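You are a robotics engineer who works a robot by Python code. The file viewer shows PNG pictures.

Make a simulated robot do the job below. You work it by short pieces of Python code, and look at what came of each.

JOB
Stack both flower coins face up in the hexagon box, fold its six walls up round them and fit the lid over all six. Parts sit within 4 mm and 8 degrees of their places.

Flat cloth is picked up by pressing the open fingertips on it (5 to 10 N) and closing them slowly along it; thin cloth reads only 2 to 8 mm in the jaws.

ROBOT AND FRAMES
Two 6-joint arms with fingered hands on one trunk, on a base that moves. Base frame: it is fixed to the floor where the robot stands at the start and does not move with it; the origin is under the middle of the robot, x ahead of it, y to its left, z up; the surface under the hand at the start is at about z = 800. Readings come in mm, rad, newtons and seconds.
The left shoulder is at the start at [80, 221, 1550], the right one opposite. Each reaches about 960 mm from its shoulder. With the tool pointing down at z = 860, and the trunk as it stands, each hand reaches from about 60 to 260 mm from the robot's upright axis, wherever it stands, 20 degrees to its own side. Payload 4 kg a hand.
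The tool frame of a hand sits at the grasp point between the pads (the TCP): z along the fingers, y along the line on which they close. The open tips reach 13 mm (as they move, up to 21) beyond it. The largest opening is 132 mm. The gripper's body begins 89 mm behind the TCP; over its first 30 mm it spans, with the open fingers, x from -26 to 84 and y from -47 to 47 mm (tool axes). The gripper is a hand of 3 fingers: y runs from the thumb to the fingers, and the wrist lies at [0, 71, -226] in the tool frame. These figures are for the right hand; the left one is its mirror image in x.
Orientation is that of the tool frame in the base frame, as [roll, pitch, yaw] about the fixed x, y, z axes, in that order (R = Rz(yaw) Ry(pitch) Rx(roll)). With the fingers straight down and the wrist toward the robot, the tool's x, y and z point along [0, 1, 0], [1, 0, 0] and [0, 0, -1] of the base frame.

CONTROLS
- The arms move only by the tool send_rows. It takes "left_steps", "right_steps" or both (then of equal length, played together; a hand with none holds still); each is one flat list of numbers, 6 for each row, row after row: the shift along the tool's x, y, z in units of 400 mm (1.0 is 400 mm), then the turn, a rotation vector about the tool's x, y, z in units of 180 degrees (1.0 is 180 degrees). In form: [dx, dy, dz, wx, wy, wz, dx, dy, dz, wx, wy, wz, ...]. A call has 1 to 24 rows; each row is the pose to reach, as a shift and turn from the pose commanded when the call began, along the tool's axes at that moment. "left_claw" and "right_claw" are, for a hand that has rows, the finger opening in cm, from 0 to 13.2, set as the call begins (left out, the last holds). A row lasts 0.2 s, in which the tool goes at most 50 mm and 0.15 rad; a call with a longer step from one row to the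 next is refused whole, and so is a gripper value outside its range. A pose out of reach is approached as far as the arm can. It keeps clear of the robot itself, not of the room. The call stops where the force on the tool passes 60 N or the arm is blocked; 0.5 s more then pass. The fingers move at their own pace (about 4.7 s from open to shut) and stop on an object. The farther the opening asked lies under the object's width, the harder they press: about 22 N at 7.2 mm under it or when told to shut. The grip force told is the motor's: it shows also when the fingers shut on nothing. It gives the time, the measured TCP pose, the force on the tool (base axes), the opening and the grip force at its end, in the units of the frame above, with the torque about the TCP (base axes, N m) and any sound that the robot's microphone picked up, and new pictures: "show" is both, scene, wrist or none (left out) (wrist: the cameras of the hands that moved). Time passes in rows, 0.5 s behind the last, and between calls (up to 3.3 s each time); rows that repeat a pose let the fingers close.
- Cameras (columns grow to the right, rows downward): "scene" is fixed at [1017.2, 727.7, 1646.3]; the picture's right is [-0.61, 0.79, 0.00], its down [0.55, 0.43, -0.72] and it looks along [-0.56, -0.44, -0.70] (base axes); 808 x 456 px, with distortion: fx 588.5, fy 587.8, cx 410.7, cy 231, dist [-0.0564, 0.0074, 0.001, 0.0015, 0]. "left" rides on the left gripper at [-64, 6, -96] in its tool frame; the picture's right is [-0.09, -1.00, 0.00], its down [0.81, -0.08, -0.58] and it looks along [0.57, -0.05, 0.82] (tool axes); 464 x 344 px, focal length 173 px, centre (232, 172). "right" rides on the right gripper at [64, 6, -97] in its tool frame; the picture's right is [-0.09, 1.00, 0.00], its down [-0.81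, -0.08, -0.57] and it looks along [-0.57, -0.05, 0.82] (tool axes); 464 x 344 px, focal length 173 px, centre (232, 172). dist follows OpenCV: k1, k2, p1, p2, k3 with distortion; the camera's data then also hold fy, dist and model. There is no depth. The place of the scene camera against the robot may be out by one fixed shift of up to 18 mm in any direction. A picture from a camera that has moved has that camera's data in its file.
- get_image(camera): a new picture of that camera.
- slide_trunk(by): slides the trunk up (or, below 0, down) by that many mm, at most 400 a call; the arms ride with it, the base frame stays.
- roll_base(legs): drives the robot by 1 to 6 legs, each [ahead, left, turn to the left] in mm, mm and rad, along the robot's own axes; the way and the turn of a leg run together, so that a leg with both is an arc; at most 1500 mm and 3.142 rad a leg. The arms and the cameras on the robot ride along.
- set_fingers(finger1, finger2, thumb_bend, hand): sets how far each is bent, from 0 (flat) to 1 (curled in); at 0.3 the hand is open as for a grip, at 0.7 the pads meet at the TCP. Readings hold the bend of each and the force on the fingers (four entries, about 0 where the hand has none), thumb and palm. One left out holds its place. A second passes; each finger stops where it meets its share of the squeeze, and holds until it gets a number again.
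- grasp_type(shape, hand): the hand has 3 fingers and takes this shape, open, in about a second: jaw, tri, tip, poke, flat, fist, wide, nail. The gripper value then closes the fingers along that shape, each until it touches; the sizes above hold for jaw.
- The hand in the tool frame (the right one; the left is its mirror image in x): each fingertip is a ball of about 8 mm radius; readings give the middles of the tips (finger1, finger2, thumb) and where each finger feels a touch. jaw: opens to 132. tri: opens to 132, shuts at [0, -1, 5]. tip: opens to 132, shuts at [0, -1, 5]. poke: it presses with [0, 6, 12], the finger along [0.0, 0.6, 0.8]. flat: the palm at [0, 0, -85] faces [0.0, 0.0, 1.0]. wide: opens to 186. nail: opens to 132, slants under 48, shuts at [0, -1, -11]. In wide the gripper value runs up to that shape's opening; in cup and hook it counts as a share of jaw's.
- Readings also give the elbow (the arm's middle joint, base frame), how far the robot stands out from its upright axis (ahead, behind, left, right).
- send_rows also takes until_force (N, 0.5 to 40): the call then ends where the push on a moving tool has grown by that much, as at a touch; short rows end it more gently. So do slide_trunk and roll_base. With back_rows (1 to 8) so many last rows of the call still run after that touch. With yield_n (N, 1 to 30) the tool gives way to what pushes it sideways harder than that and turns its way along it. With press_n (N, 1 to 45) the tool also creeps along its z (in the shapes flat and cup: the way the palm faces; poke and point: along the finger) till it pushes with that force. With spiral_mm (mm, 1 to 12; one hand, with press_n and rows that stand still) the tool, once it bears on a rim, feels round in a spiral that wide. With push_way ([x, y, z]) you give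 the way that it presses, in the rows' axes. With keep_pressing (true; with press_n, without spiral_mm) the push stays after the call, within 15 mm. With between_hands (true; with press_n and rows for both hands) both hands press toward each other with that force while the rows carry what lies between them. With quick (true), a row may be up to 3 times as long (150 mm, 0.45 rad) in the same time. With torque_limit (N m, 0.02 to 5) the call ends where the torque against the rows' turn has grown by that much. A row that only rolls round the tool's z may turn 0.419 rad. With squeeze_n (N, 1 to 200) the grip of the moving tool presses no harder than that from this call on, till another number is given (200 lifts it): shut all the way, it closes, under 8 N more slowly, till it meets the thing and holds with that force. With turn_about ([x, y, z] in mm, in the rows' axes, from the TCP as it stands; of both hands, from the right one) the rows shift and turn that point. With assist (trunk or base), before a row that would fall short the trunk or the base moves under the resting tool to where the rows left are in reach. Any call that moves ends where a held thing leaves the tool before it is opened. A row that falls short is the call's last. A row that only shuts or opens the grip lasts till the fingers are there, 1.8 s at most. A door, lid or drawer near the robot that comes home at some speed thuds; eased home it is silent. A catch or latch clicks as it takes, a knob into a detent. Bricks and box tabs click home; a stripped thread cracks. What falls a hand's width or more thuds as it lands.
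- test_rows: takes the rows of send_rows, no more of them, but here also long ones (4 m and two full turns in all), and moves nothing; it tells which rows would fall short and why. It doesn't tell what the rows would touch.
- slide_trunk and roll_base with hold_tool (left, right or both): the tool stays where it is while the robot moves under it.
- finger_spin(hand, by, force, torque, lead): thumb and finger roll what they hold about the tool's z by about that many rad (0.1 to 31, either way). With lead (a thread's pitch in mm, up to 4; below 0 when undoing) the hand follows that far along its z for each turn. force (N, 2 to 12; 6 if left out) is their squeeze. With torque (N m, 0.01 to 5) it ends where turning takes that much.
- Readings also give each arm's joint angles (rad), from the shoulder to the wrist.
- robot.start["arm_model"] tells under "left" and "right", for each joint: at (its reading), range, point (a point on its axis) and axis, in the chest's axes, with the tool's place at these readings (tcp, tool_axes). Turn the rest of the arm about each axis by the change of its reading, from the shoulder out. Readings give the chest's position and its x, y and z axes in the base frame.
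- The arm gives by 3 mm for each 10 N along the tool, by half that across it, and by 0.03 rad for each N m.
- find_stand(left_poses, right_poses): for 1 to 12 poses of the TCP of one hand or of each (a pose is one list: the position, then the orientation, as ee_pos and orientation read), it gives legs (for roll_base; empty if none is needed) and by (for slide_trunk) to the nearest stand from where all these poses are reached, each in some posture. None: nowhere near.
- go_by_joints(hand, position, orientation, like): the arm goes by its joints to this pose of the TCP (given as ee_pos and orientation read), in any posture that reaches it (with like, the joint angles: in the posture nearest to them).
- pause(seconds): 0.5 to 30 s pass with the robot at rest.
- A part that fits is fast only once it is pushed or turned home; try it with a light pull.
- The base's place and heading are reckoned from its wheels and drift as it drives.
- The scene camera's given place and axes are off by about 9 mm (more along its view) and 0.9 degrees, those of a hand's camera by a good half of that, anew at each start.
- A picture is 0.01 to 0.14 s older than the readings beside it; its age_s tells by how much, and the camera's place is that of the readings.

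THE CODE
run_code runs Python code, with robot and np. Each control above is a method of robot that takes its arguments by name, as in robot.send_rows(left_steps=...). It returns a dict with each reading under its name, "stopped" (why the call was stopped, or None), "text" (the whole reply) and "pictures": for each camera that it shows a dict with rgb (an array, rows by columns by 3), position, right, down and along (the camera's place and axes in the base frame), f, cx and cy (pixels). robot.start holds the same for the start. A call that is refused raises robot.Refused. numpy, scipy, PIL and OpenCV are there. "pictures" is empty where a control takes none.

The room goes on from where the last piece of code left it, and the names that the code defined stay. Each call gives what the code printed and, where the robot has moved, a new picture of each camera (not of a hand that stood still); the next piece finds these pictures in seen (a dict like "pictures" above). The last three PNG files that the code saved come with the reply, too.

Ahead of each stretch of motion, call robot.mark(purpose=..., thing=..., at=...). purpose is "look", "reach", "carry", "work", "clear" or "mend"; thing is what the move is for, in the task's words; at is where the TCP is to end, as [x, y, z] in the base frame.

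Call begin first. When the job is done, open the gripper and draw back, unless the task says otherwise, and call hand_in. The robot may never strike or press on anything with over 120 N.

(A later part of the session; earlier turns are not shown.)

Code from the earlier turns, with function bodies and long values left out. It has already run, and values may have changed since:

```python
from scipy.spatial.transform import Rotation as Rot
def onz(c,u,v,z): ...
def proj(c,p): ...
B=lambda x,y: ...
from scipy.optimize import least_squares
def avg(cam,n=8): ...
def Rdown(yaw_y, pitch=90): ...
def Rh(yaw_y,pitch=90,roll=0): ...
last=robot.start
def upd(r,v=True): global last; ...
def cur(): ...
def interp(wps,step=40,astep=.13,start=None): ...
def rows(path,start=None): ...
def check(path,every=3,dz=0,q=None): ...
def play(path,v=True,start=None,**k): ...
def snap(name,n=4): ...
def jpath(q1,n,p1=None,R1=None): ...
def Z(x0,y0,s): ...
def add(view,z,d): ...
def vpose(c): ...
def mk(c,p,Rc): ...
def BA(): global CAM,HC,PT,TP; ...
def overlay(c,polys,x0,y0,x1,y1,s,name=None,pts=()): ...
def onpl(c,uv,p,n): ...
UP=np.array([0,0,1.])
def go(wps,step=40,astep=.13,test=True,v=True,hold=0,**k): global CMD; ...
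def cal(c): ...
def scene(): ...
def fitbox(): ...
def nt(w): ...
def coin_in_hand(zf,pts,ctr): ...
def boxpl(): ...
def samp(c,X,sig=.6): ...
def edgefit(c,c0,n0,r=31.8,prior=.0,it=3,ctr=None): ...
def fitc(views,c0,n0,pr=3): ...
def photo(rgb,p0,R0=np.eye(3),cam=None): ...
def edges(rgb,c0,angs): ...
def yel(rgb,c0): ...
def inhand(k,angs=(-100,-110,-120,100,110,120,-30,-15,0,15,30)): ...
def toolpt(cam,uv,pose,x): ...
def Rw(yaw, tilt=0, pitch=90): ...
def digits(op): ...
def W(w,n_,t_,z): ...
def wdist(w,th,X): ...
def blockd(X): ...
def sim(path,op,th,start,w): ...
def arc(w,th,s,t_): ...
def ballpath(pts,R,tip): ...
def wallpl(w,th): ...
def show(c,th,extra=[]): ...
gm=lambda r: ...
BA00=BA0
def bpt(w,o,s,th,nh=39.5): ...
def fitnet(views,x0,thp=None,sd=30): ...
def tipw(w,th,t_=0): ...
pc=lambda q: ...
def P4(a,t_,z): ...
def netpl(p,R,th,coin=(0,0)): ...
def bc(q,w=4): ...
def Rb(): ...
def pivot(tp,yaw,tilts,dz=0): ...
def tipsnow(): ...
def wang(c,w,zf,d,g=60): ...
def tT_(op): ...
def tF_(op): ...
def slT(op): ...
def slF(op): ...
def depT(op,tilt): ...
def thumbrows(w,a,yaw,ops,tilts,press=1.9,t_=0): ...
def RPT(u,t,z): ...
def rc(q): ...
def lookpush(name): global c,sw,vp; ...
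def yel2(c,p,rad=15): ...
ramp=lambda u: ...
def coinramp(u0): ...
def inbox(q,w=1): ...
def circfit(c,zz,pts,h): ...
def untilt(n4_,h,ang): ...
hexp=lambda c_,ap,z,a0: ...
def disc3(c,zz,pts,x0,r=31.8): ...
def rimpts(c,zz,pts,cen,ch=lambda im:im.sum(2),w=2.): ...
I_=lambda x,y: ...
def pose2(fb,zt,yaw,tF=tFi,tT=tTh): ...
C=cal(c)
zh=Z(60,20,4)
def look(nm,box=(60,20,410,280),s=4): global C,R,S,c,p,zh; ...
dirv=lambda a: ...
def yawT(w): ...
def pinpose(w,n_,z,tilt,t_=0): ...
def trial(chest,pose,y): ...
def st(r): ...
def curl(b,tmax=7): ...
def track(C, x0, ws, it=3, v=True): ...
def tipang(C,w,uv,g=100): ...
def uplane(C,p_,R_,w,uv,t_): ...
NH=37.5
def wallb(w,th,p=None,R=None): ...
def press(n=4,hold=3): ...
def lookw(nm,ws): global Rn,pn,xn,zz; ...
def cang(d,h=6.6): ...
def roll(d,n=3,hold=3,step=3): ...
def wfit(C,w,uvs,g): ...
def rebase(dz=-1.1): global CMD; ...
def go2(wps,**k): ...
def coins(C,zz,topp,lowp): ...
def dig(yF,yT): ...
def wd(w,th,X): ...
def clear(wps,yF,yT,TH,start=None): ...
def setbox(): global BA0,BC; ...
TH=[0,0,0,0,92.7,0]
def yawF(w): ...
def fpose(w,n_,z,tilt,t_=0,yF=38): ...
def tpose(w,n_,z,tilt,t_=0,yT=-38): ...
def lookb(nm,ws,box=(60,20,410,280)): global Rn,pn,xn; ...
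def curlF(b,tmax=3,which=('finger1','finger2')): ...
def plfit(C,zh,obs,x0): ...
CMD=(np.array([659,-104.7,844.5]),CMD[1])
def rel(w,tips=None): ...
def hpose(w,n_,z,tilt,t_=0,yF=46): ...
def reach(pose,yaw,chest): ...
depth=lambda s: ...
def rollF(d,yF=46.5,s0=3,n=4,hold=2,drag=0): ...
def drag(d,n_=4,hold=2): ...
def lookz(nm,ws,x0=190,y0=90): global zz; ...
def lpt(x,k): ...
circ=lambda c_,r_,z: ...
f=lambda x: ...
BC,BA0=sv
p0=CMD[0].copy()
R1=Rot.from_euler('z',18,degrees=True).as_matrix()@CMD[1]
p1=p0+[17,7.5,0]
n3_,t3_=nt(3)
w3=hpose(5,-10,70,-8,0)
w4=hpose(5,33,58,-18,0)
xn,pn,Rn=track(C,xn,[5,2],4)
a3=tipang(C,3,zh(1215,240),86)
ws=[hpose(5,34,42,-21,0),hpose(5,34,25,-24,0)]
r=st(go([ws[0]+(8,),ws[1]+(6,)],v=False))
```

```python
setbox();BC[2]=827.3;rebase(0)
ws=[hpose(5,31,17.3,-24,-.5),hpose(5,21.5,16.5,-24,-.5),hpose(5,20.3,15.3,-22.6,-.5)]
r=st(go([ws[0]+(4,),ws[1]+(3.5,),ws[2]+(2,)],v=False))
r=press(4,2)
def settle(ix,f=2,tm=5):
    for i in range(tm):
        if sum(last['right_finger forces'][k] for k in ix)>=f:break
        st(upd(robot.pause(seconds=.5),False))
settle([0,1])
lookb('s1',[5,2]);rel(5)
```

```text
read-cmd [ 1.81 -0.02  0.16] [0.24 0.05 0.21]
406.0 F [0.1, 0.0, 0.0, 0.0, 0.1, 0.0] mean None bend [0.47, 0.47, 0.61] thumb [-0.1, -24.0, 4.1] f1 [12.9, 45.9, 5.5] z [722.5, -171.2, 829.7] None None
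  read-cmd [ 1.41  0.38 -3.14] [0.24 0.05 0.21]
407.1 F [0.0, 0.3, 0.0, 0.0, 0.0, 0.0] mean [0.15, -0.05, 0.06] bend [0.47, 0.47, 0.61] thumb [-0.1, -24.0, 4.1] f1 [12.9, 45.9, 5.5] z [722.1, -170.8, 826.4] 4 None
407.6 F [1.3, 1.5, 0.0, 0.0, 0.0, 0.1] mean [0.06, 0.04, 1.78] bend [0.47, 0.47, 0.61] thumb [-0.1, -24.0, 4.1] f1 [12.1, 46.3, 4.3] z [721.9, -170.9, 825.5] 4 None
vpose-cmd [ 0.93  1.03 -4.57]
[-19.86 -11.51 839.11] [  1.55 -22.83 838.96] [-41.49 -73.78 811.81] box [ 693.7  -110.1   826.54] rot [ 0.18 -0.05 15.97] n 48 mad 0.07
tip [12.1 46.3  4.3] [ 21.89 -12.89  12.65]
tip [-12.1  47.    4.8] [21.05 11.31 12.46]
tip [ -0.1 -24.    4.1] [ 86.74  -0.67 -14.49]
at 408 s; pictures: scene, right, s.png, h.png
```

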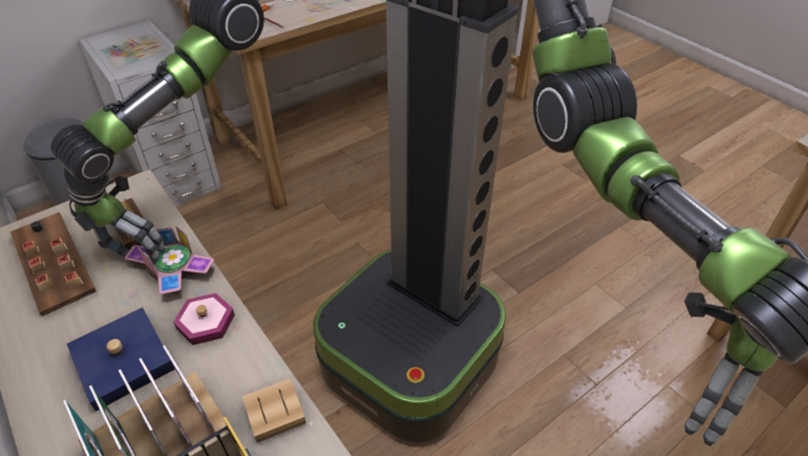

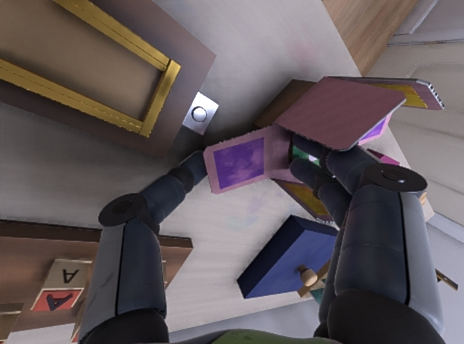

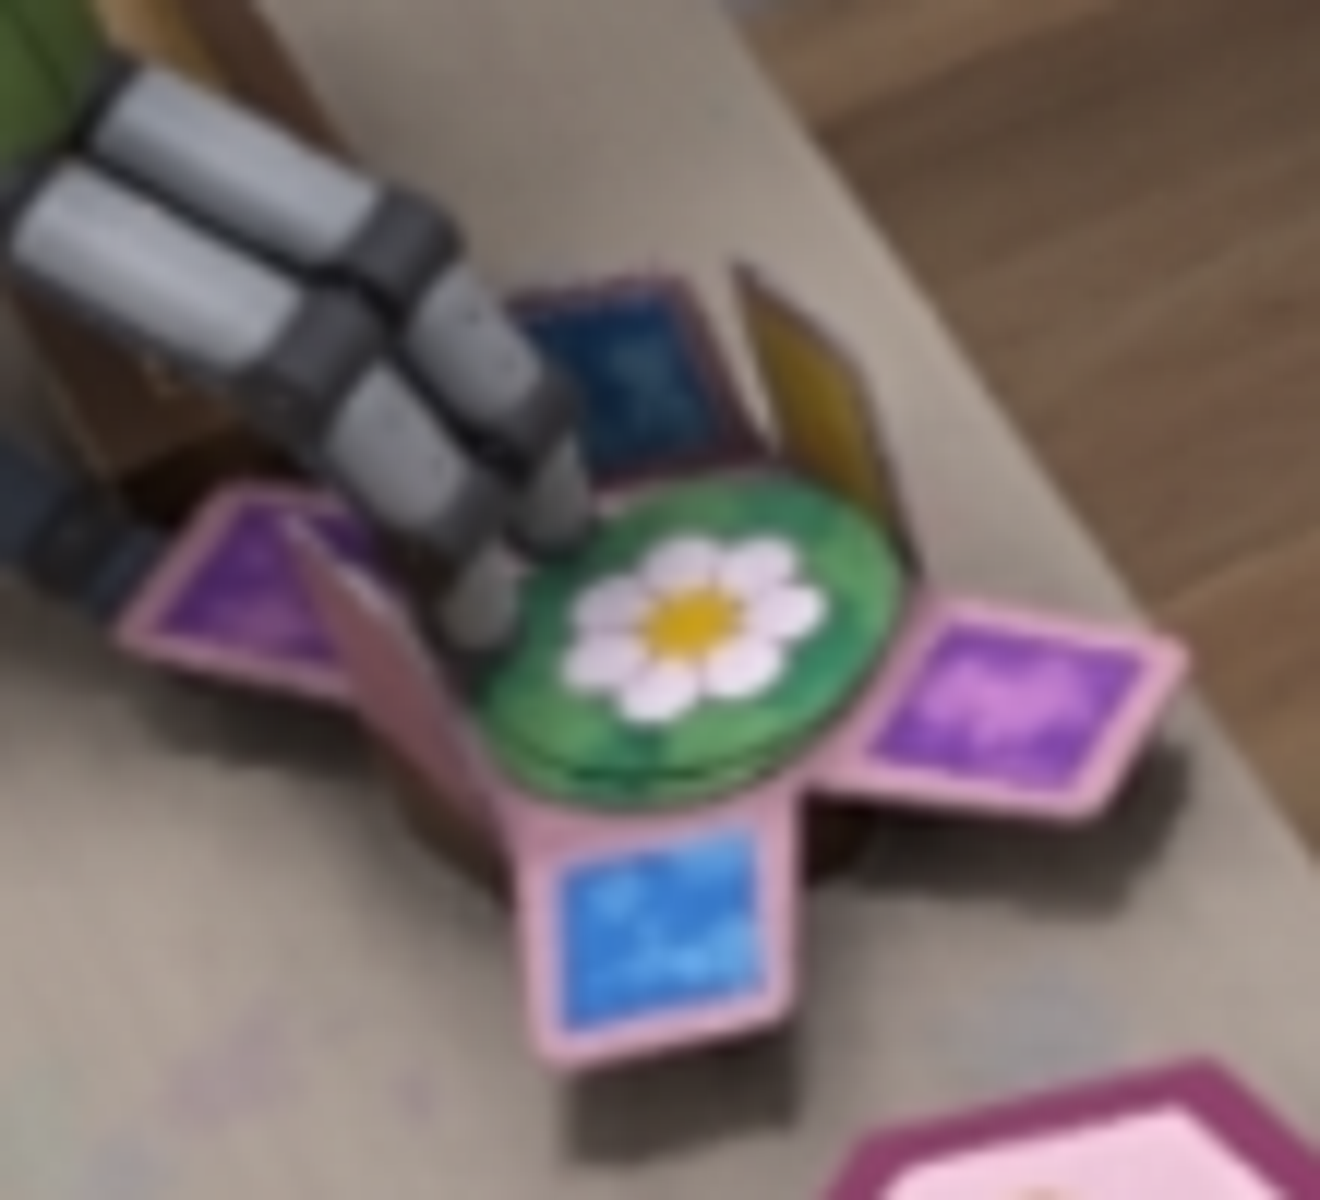

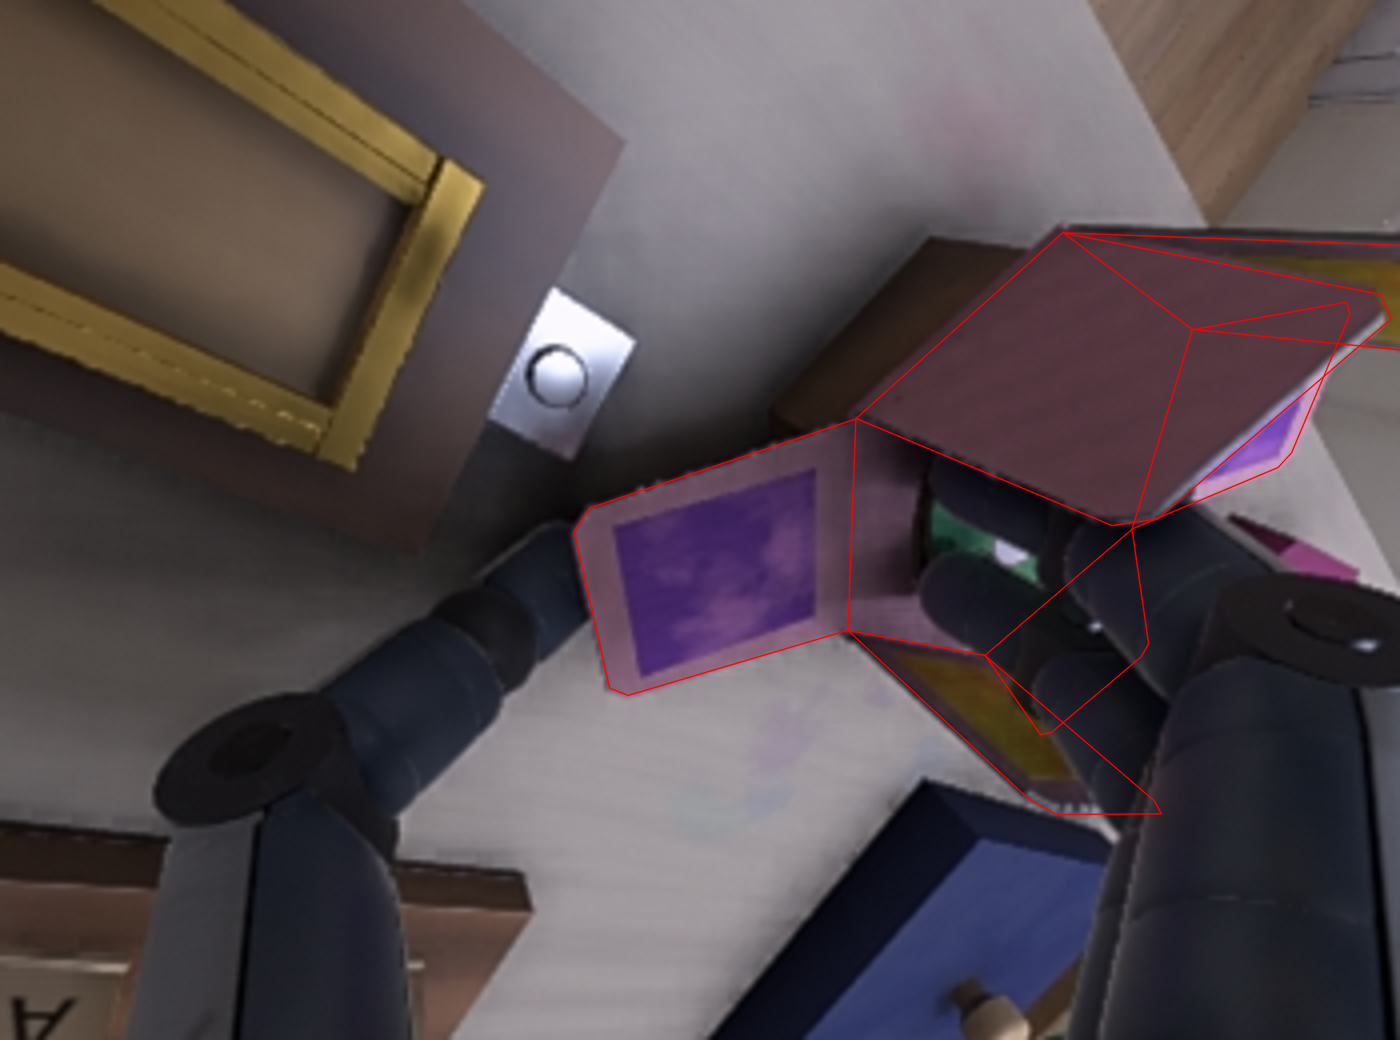

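```python
robot.mark(purpose='work',thing='wall of the hexagon box',at=hpose(5,18,14,4)[0].tolist())
r=st(upd(robot.set_fingers(thumb_bend=.88,hand='right'),False))
if sum(r['right_finger forces'][:2])>1.5:
    r=rollF(26,n=3.5)
    r=st(upd(robot.pause(seconds=3.5),False))
xn[11]=85
lookb('s2',[2]);rel(5)
```

```text
408.7 F [1.4, 1.4, 0.0, 0.1, 0.4, 0.0] mean [0.14, -0.24, 2.49] bend [0.47, 0.47, 0.94] thumb [0.4, 21.0, -17.6] f1 [12.1, 46.3, 4.3] z [722.0, -170.8, 825.3] None None
  read-cmd [ 1.83 -0.85 -5.51] [1.2  0.38 0.1 ]
411.3 F [1.3, 0.2, 0.0, 0.0, 0.4, 0.0] mean [-0.12, 0.11, 13.05] bend [0.47, 0.47, 0.87] thumb [1.0, 14.6, -10.6] f1 [12.1, 46.3, 4.3] z [721.5, -169.9, 846.2] 3.5 None
414.8 F [2.4, 1.9, 0.1, 0.0, 0.3, 0.0] mean [0.57, -0.35, 6.21] bend [0.47, 0.47, 0.88] thumb [1.0, 14.6, -10.6] f1 [12.2, 46.3, 5.1] z [720.3, -168.3, 848.4] 3.5 None
vpose-cmd [ 1.22  1.36 -3.64]
[-17.49  -8.02 840.58] [  2.7  -20.44 840.26] [-23.09 -40.36 857.9 ] box [ 695.13 -114.87  829.98] rot [ 1.86  1.67 16.22] n 29 mad 0.13
tip [12.2 46.3  5.1] [ 12.32 -12.07  10.89]
tip [-11.5  45.6   5.4] [13.14 11.63 11.02]
tip [  1.   14.6 -10.6] [42.48 -1.28 29.61]
at 415 s; pictures: scene, right, s.png, h.png
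```

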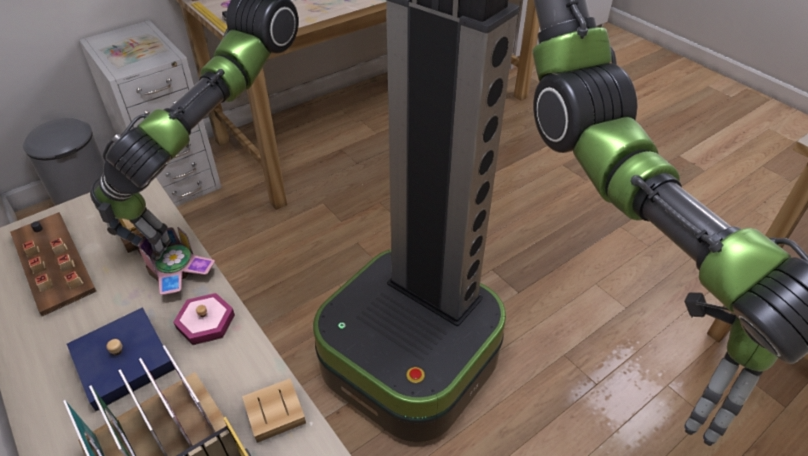

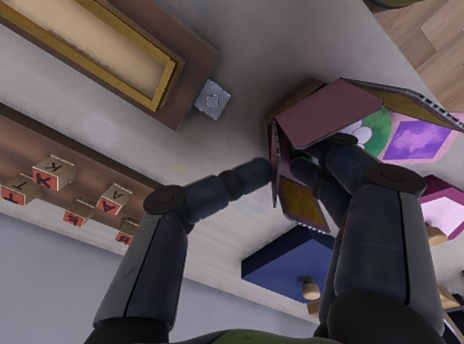

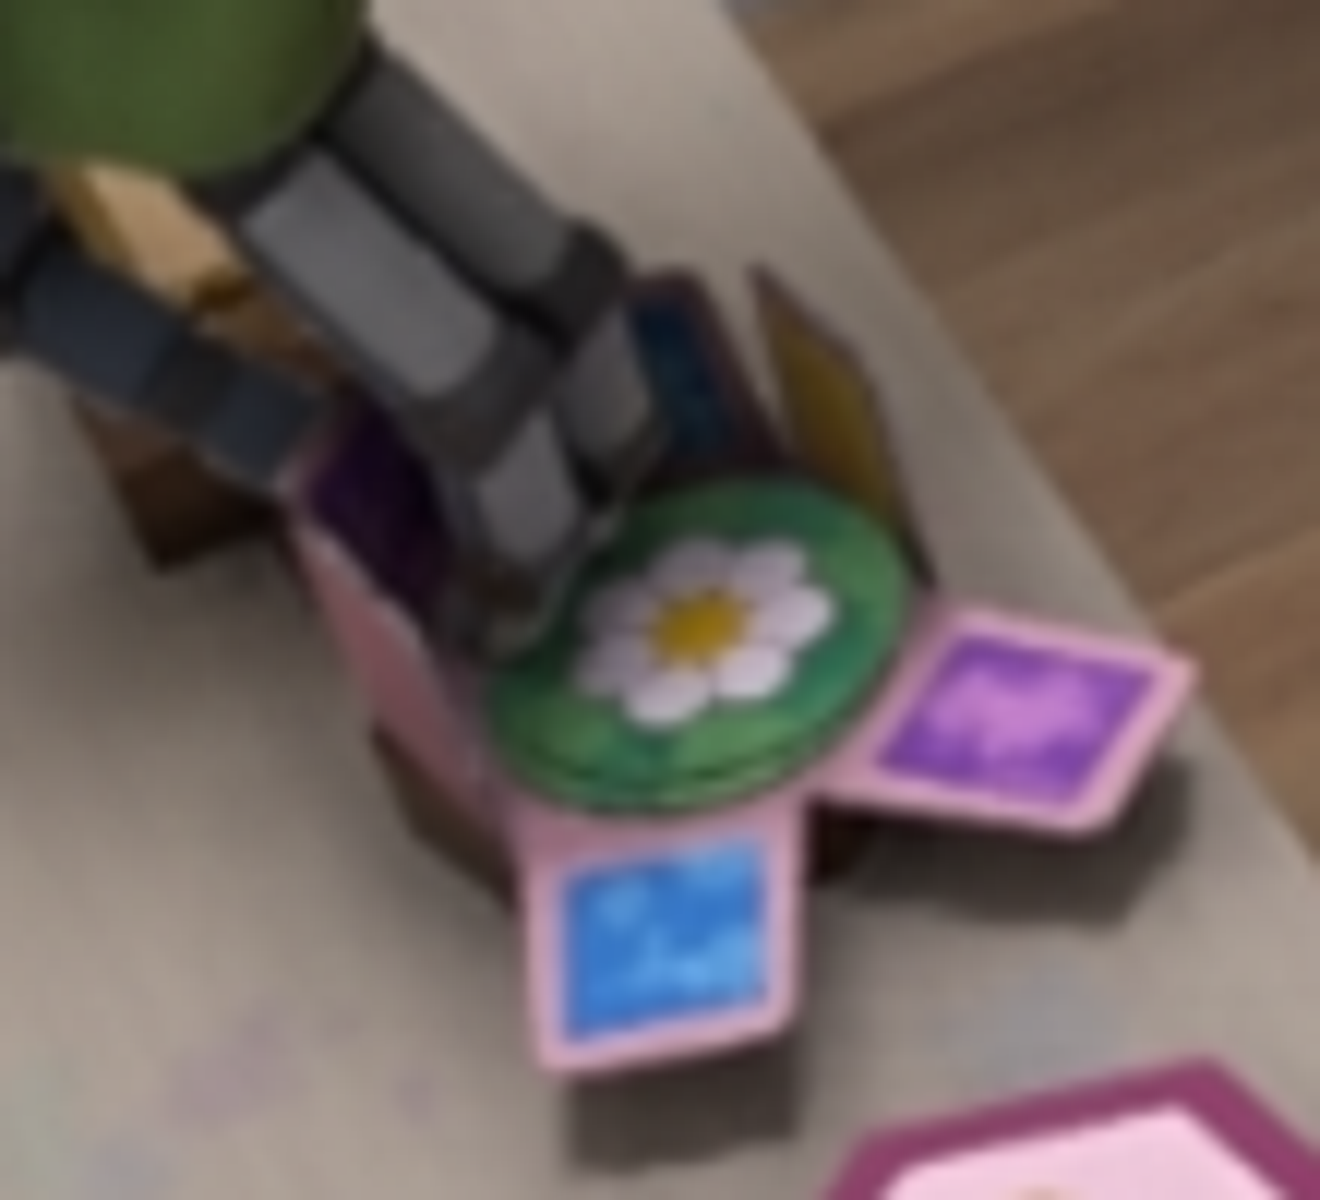

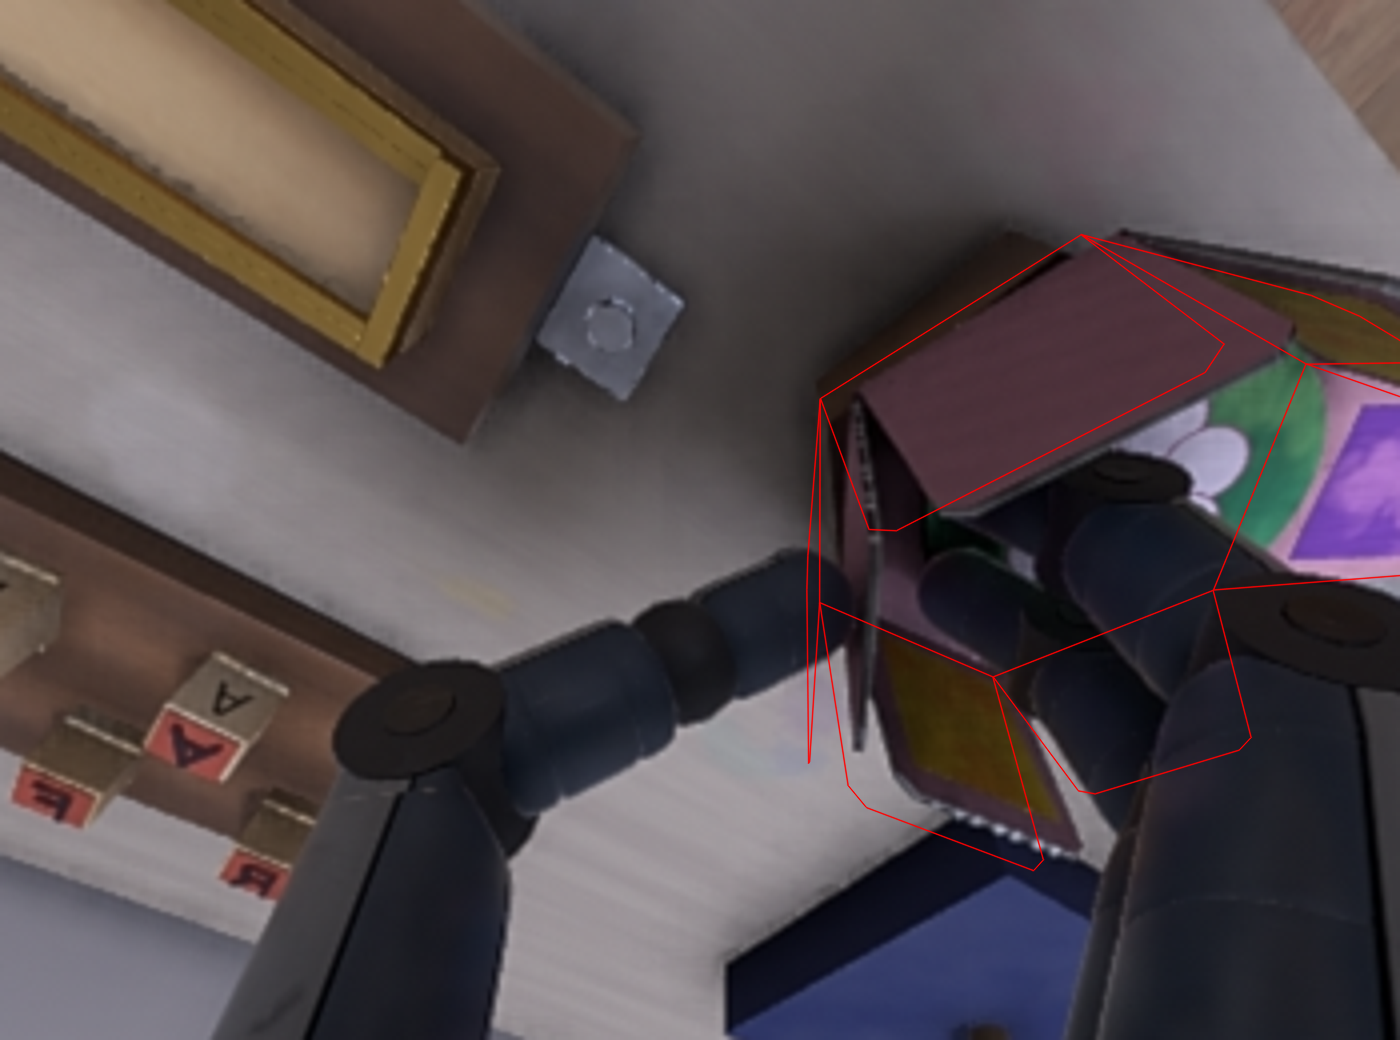

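```python
def mfit(d,zf=None,name='h.png',box=(60,20,410,280),sz=1.0):
    global xn,pn,Rn
    zf=zf or zh
    un=lambda x:(x[:3],Rot.from_euler('z',BA00+x[3],degrees=True).as_matrix())
    def f(x):
        p_,R_=un(x);o=[[(x[2]-826.4)/sz*.5],(x[4:]-xn[6:12])/20]
        for k,uv in d.items():
            X=wallb(k[0],x[4+k[0]],p_,R_)[k[1]] if len(k)==2 else p_+R_@bpt(*k,x[4+k[0]],NH)
            o.append((proj(C,X)[0]-zf(*uv))*(.5 if len(k)==2 and k[1] in(0,5) else 1))
        return np.concatenate(o)
    s=least_squares(f,np.r_[BC[:2],826.4,np.degrees(xn[5]),xn[6:12]]);x=s.x
    xn[:3]=x[:3];xn[3:6]=[0,0,np.radians(x[3])];xn[6:12]=x[4:];pn,Rn=un(x);print('box',x[:4],'walls',x[4:],'res',s.fun[7:].round(1))
    overlay(C,[wallb(w,xn[6+w]) for w in range(6)],*box,4,name)
mfit({(4,0):(860,393),(4,5):(1120,233),(4,1):(943,515),(4,4):(1295,325),(0,4):(893,770),(0,1):(1078,848),(5,2):(860,750),(2,0,1):(1362,405),(2,0,-1):(1290,557)},name='a.png');rel(5)
setbox();BC[2]=826.4
tgt=hpose(5,-15,18.3,3,0,37)
robot.mark(purpose='reach',thing='wall of the hexagon box',at=tgt[0].tolist())
r=st(upd(robot.set_fingers(thumb_bend=.52,hand='right'),False))
rebase(-1)
r=st(go2([(CMD[0]+UP*7,None)]))
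w1=hpose(5,8,20,3,0,37)
r=st(go([w1+(4,)],v=False,hold=1,right_claw=5.8))
r=st(upd(robot.set_fingers(thumb_bend=.42,hand='right'),False))
xn[11]=52
lookb('s3',[2,5]);rel(5)
```

```text
box [ 693.41 -108.48  826.1    14.89] walls [87.92  0.    9.13 86.   91.74 84.77] res [-0.1 -0.2 -0.2  0.1 -0.6 -1.   0.4  0.9  0.2  1.   0.3 -0.4  0.  -0.3  0.2 -0.4 -0.4  0.1]
tip [12.2 46.3  5.1] [ 19.54 -12.67  14.49]
tip [-11.5  45.6   5.4] [19.81 11.04 14.16]
tip [  1.   14.6 -10.6] [50.16 -0.85 31.8 ]
416.1 F [2.3, 2.0, 0.0, 0.0, 0.0, 0.0] mean [0.4, -0.01, 4.36] bend [0.47, 0.47, 0.57] thumb [0.1, -30.9, 4.0] f1 [12.2, 46.3, 5.1] z [720.2, -168.3, 848.4] None None
  read-cmd [0. 0. 0.] [0. 0. 0.]
stopped in row 1 (right hand): the held thing left the tool; the commanded pose is now the measured one
  read-cmd [-0.7  -0.71  0.22] [0. 0. 0.]
417.5 F [0.0, 0.0, 0.0, 0.0, 0.1, 0.1] mean None bend [0.46, 0.47, 0.52] thumb [-0.5, -39.0, 4.0] f1 [12.5, 46.6, 5.7] z [720.2, -168.4, 854.3] None None
  read-cmd [ 0.33 -1.46 -0.73] [ 0.27 -0.07  0.02]
419.0 F [0.0, 0.1, 0.0, 0.0, 0.0, 0.0] mean None bend [0.52, 0.52, 0.52] thumb [-0.3, -38.6, 4.8] f1 [12.7, 36.6, 5.9] z [712.3, -150.6, 852.6] None None
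419.9 F [0.0, 0.1, 0.0, 0.0, 0.0, 0.0] mean [-0.08, 0.01, -0.11] bend [0.52, 0.52, 0.42] thumb [-0.3, -55.1, 3.9] f1 [12.7, 36.6, 5.9] z [712.5, -150.6, 852.6] None None
vpose-cmd [ 1.07 -0.69 -1.26]
[-15.17  -2.21 844.36] [  6.68 -13.56 845.97] [-49.58 -87.98 850.85] box [ 692.28 -110.42  827.51] rot [ 0.04  0.07 15.05] n 31 mad 0.22
tip [12.7 36.6  5.9] [  8.16 -10.23  16.86]
tip [-11.9  37.6   4.3] [ 7.13 14.36 18.48]
tip [ -0.3 -55.1   3.9] [99.67  2.58 23.44]
at 420 s; pictures: scene, right, a.png, s.png, h.png
```

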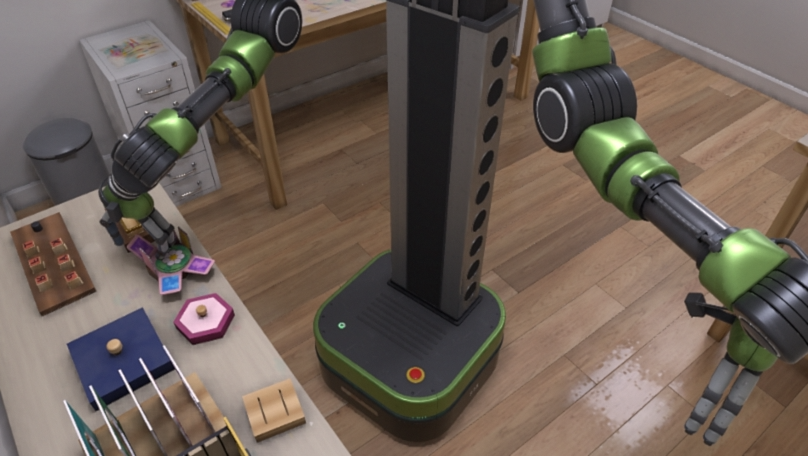

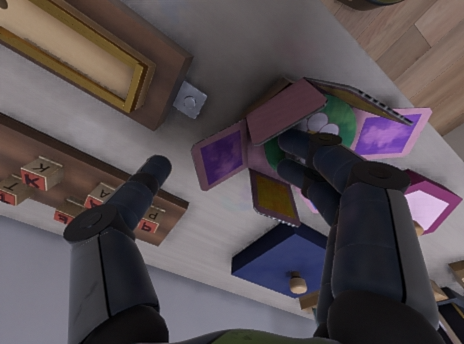

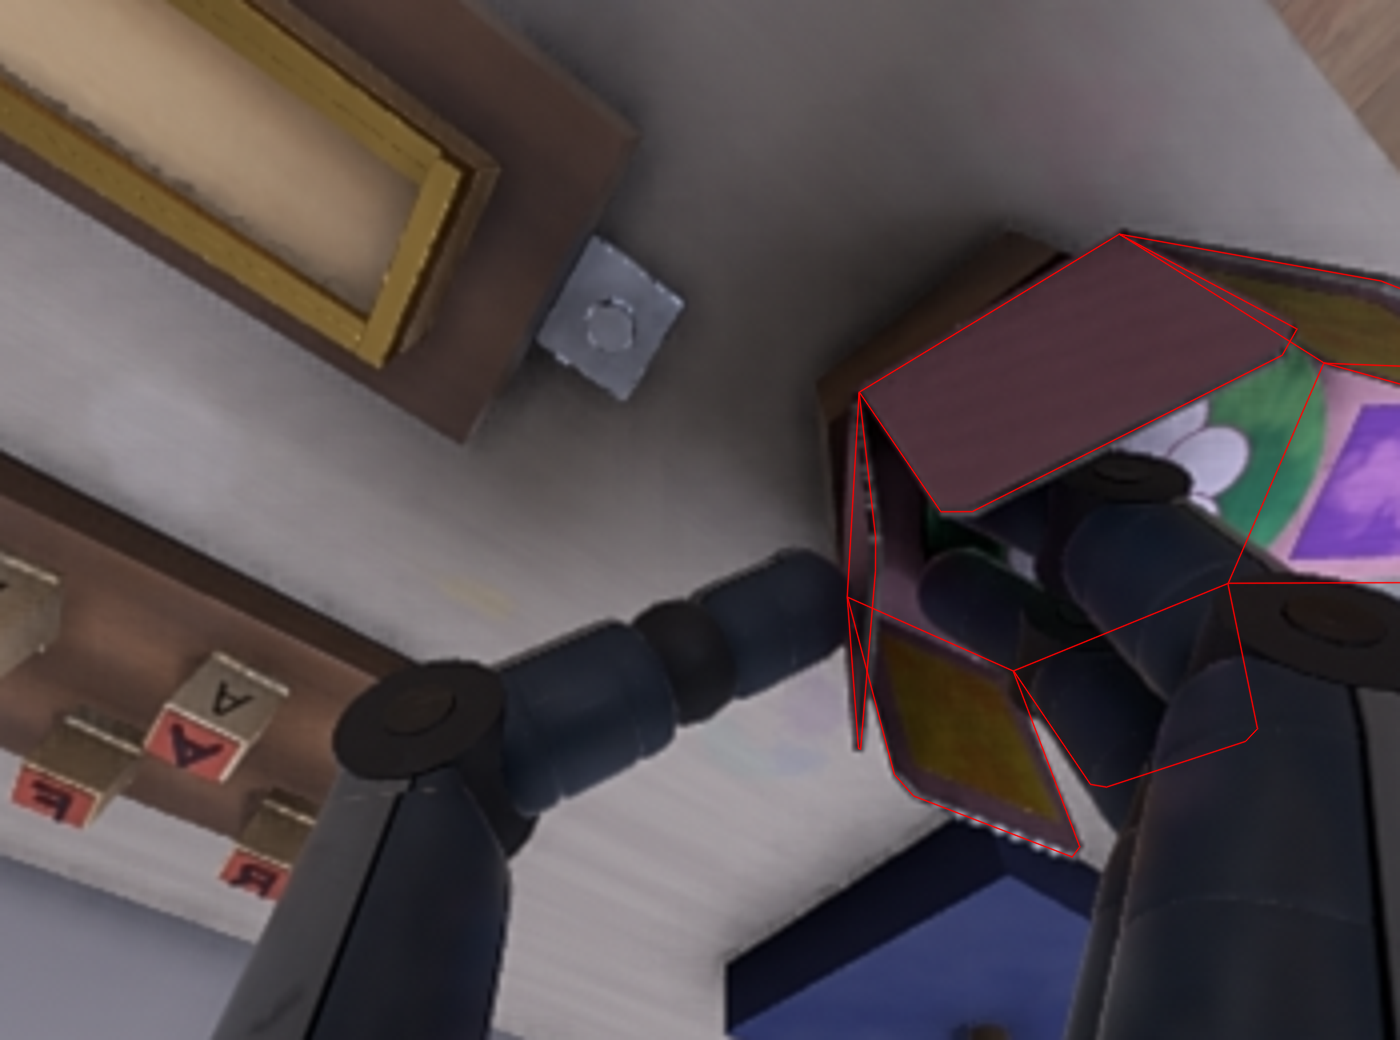

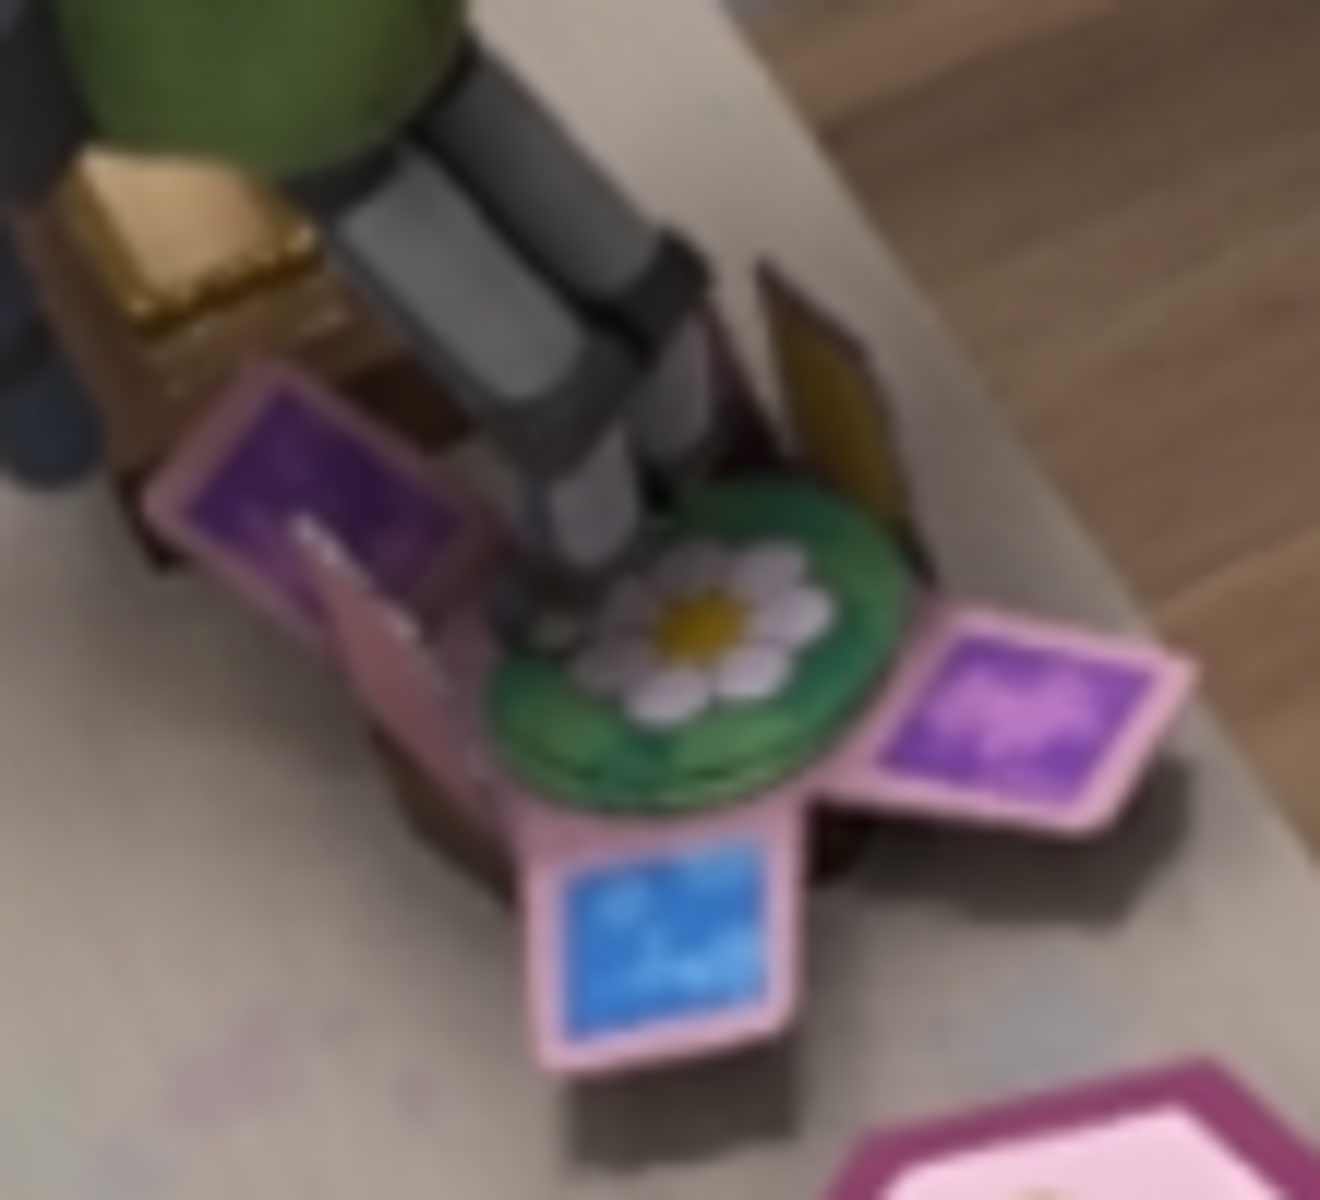

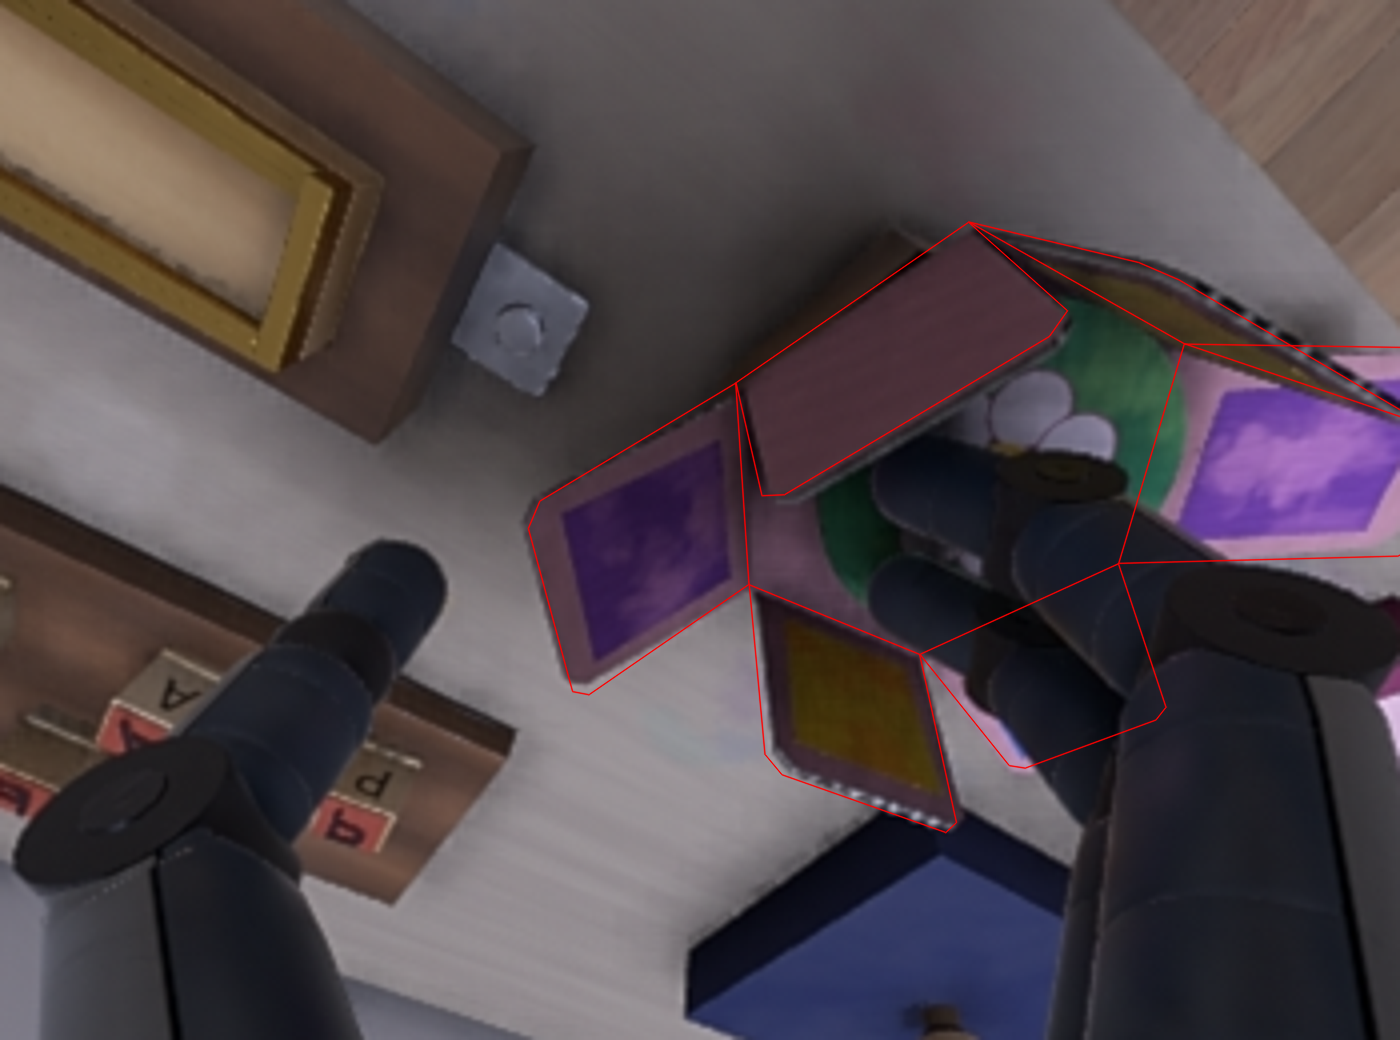

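```python
xn[8]=0
mfit({(4,0):(738,388),(4,5):(968,228),(4,1):(765,500),(4,4):(1066,315),(0,4):(772,748),(0,1):(957,818),(5,2):(570,683),(5,3):(526,520),(2,0,1):(1222,388),(2,0,-1):(1178,538),(2,1,-1):(1368,530)},name='a.png');rel(5)
xn[8]=0;TH[5]=xn[11];setbox();BC[2]=pn[2];rebase(0)
tgt=hpose(5,-14.5,16.8,1,2,37);clear([tgt],37,-55,TH)
r=st(go([tgt+(5,)],v=False))
r=press(4.5,2);settle([0,1],2.5)
robot.mark(purpose='work',thing='wall of the hexagon box',at=CMD[0].tolist())
if sum(last['right_finger forces'][:2])>2:
    r=st(upd(robot.set_fingers(thumb_bend=.81,hand='right'),False));r=st(upd(robot.pause(seconds=.5),False))
xn[11]=147
look('s4');overlay(C,[wallb(w,xn[6+w]) for w in range(6)],60,20,410,280,4,'a.png');rel(5)
```

```text
box [ 693.12 -109.17  826.13   14.87] walls [88.79  0.    2.64 86.   91.32 48.49] res [ 0.3 -0.3  0.3  0.1  0.6 -1.   0.4  0.2 -0.2  0.5  0.7  0.  -0.4  0.1 -0.1  1.  -0.2 -0.4 -2.1 -0.3  0.4 -0.1]
tip [12.7 36.6  5.9] [  9.   -11.47  18.23]
tip [-11.9  37.6   4.3] [ 7.89 13.12 19.84]
tip [ -0.3 -55.1   3.9] [100.48   1.63  24.72]
0 walls [14.5 16.6 20.4  6.9 15.7 -0.3] block 24 table 34.2 coin 2.8
  read-cmd [-0.54 -0.37  0.72] [-0.12 -0.18  0.09]
421.3 F [0.0, 0.0, 0.0, 0.0, 0.2, 0.2] mean None bend [0.52, 0.52, 0.42] thumb [-0.3, -55.1, 3.9] f1 [12.7, 36.6, 5.9] z [703.7, -129.1, 849.3] None None
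  read-cmd [-1.24  0.03 -2.08] [-0.01 -0.13  0.1 ]
422.2 F [3.0, 1.7, 0.1, 0.0, 0.0, 0.0] mean [0.14, 0.03, 1.17] bend [0.52, 0.53, 0.42] thumb [-0.3, -55.1, 3.9] f1 [11.5, 37.6, 5.4] z [703.0, -128.7, 846.5] 4.5 None
423.5 F [2.9, 1.8, 0.0, 0.1, 0.4, 0.1] mean [-1.01, -0.37, 4.73] bend [0.52, 0.52, 0.85] thumb [-0.1, 2.1, -4.5] f1 [11.5, 37.6, 5.4] z [703.3, -128.7, 846.4] None None
424.1 F [2.8, 1.6, 0.0, 0.0, 0.4, 0.0] mean [-1.16, -0.57, 4.44] bend [0.52, 0.52, 0.75] thumb [-1.1, 9.9, -4.2] f1 [11.5, 37.6, 5.4] z [703.3, -128.7, 846.4] None None
vpose-cmd [-0.66 -0.17 -2.83]
[ -1.27  18.27 839.68] [ 19.02   6.63 840.82] [ -4.08 -11.87 849.78] tip [11.5 37.6  5.4] [-15.19 -10.24  13.55]
tip [-11.9  37.6   4.3] [-15.25  13.16  14.68]
tip [-1.1  9.9 -4.2] [12.32  2.4  23.65]
at 424 s; pictures: scene, right, s.png, h.png, a.png
```

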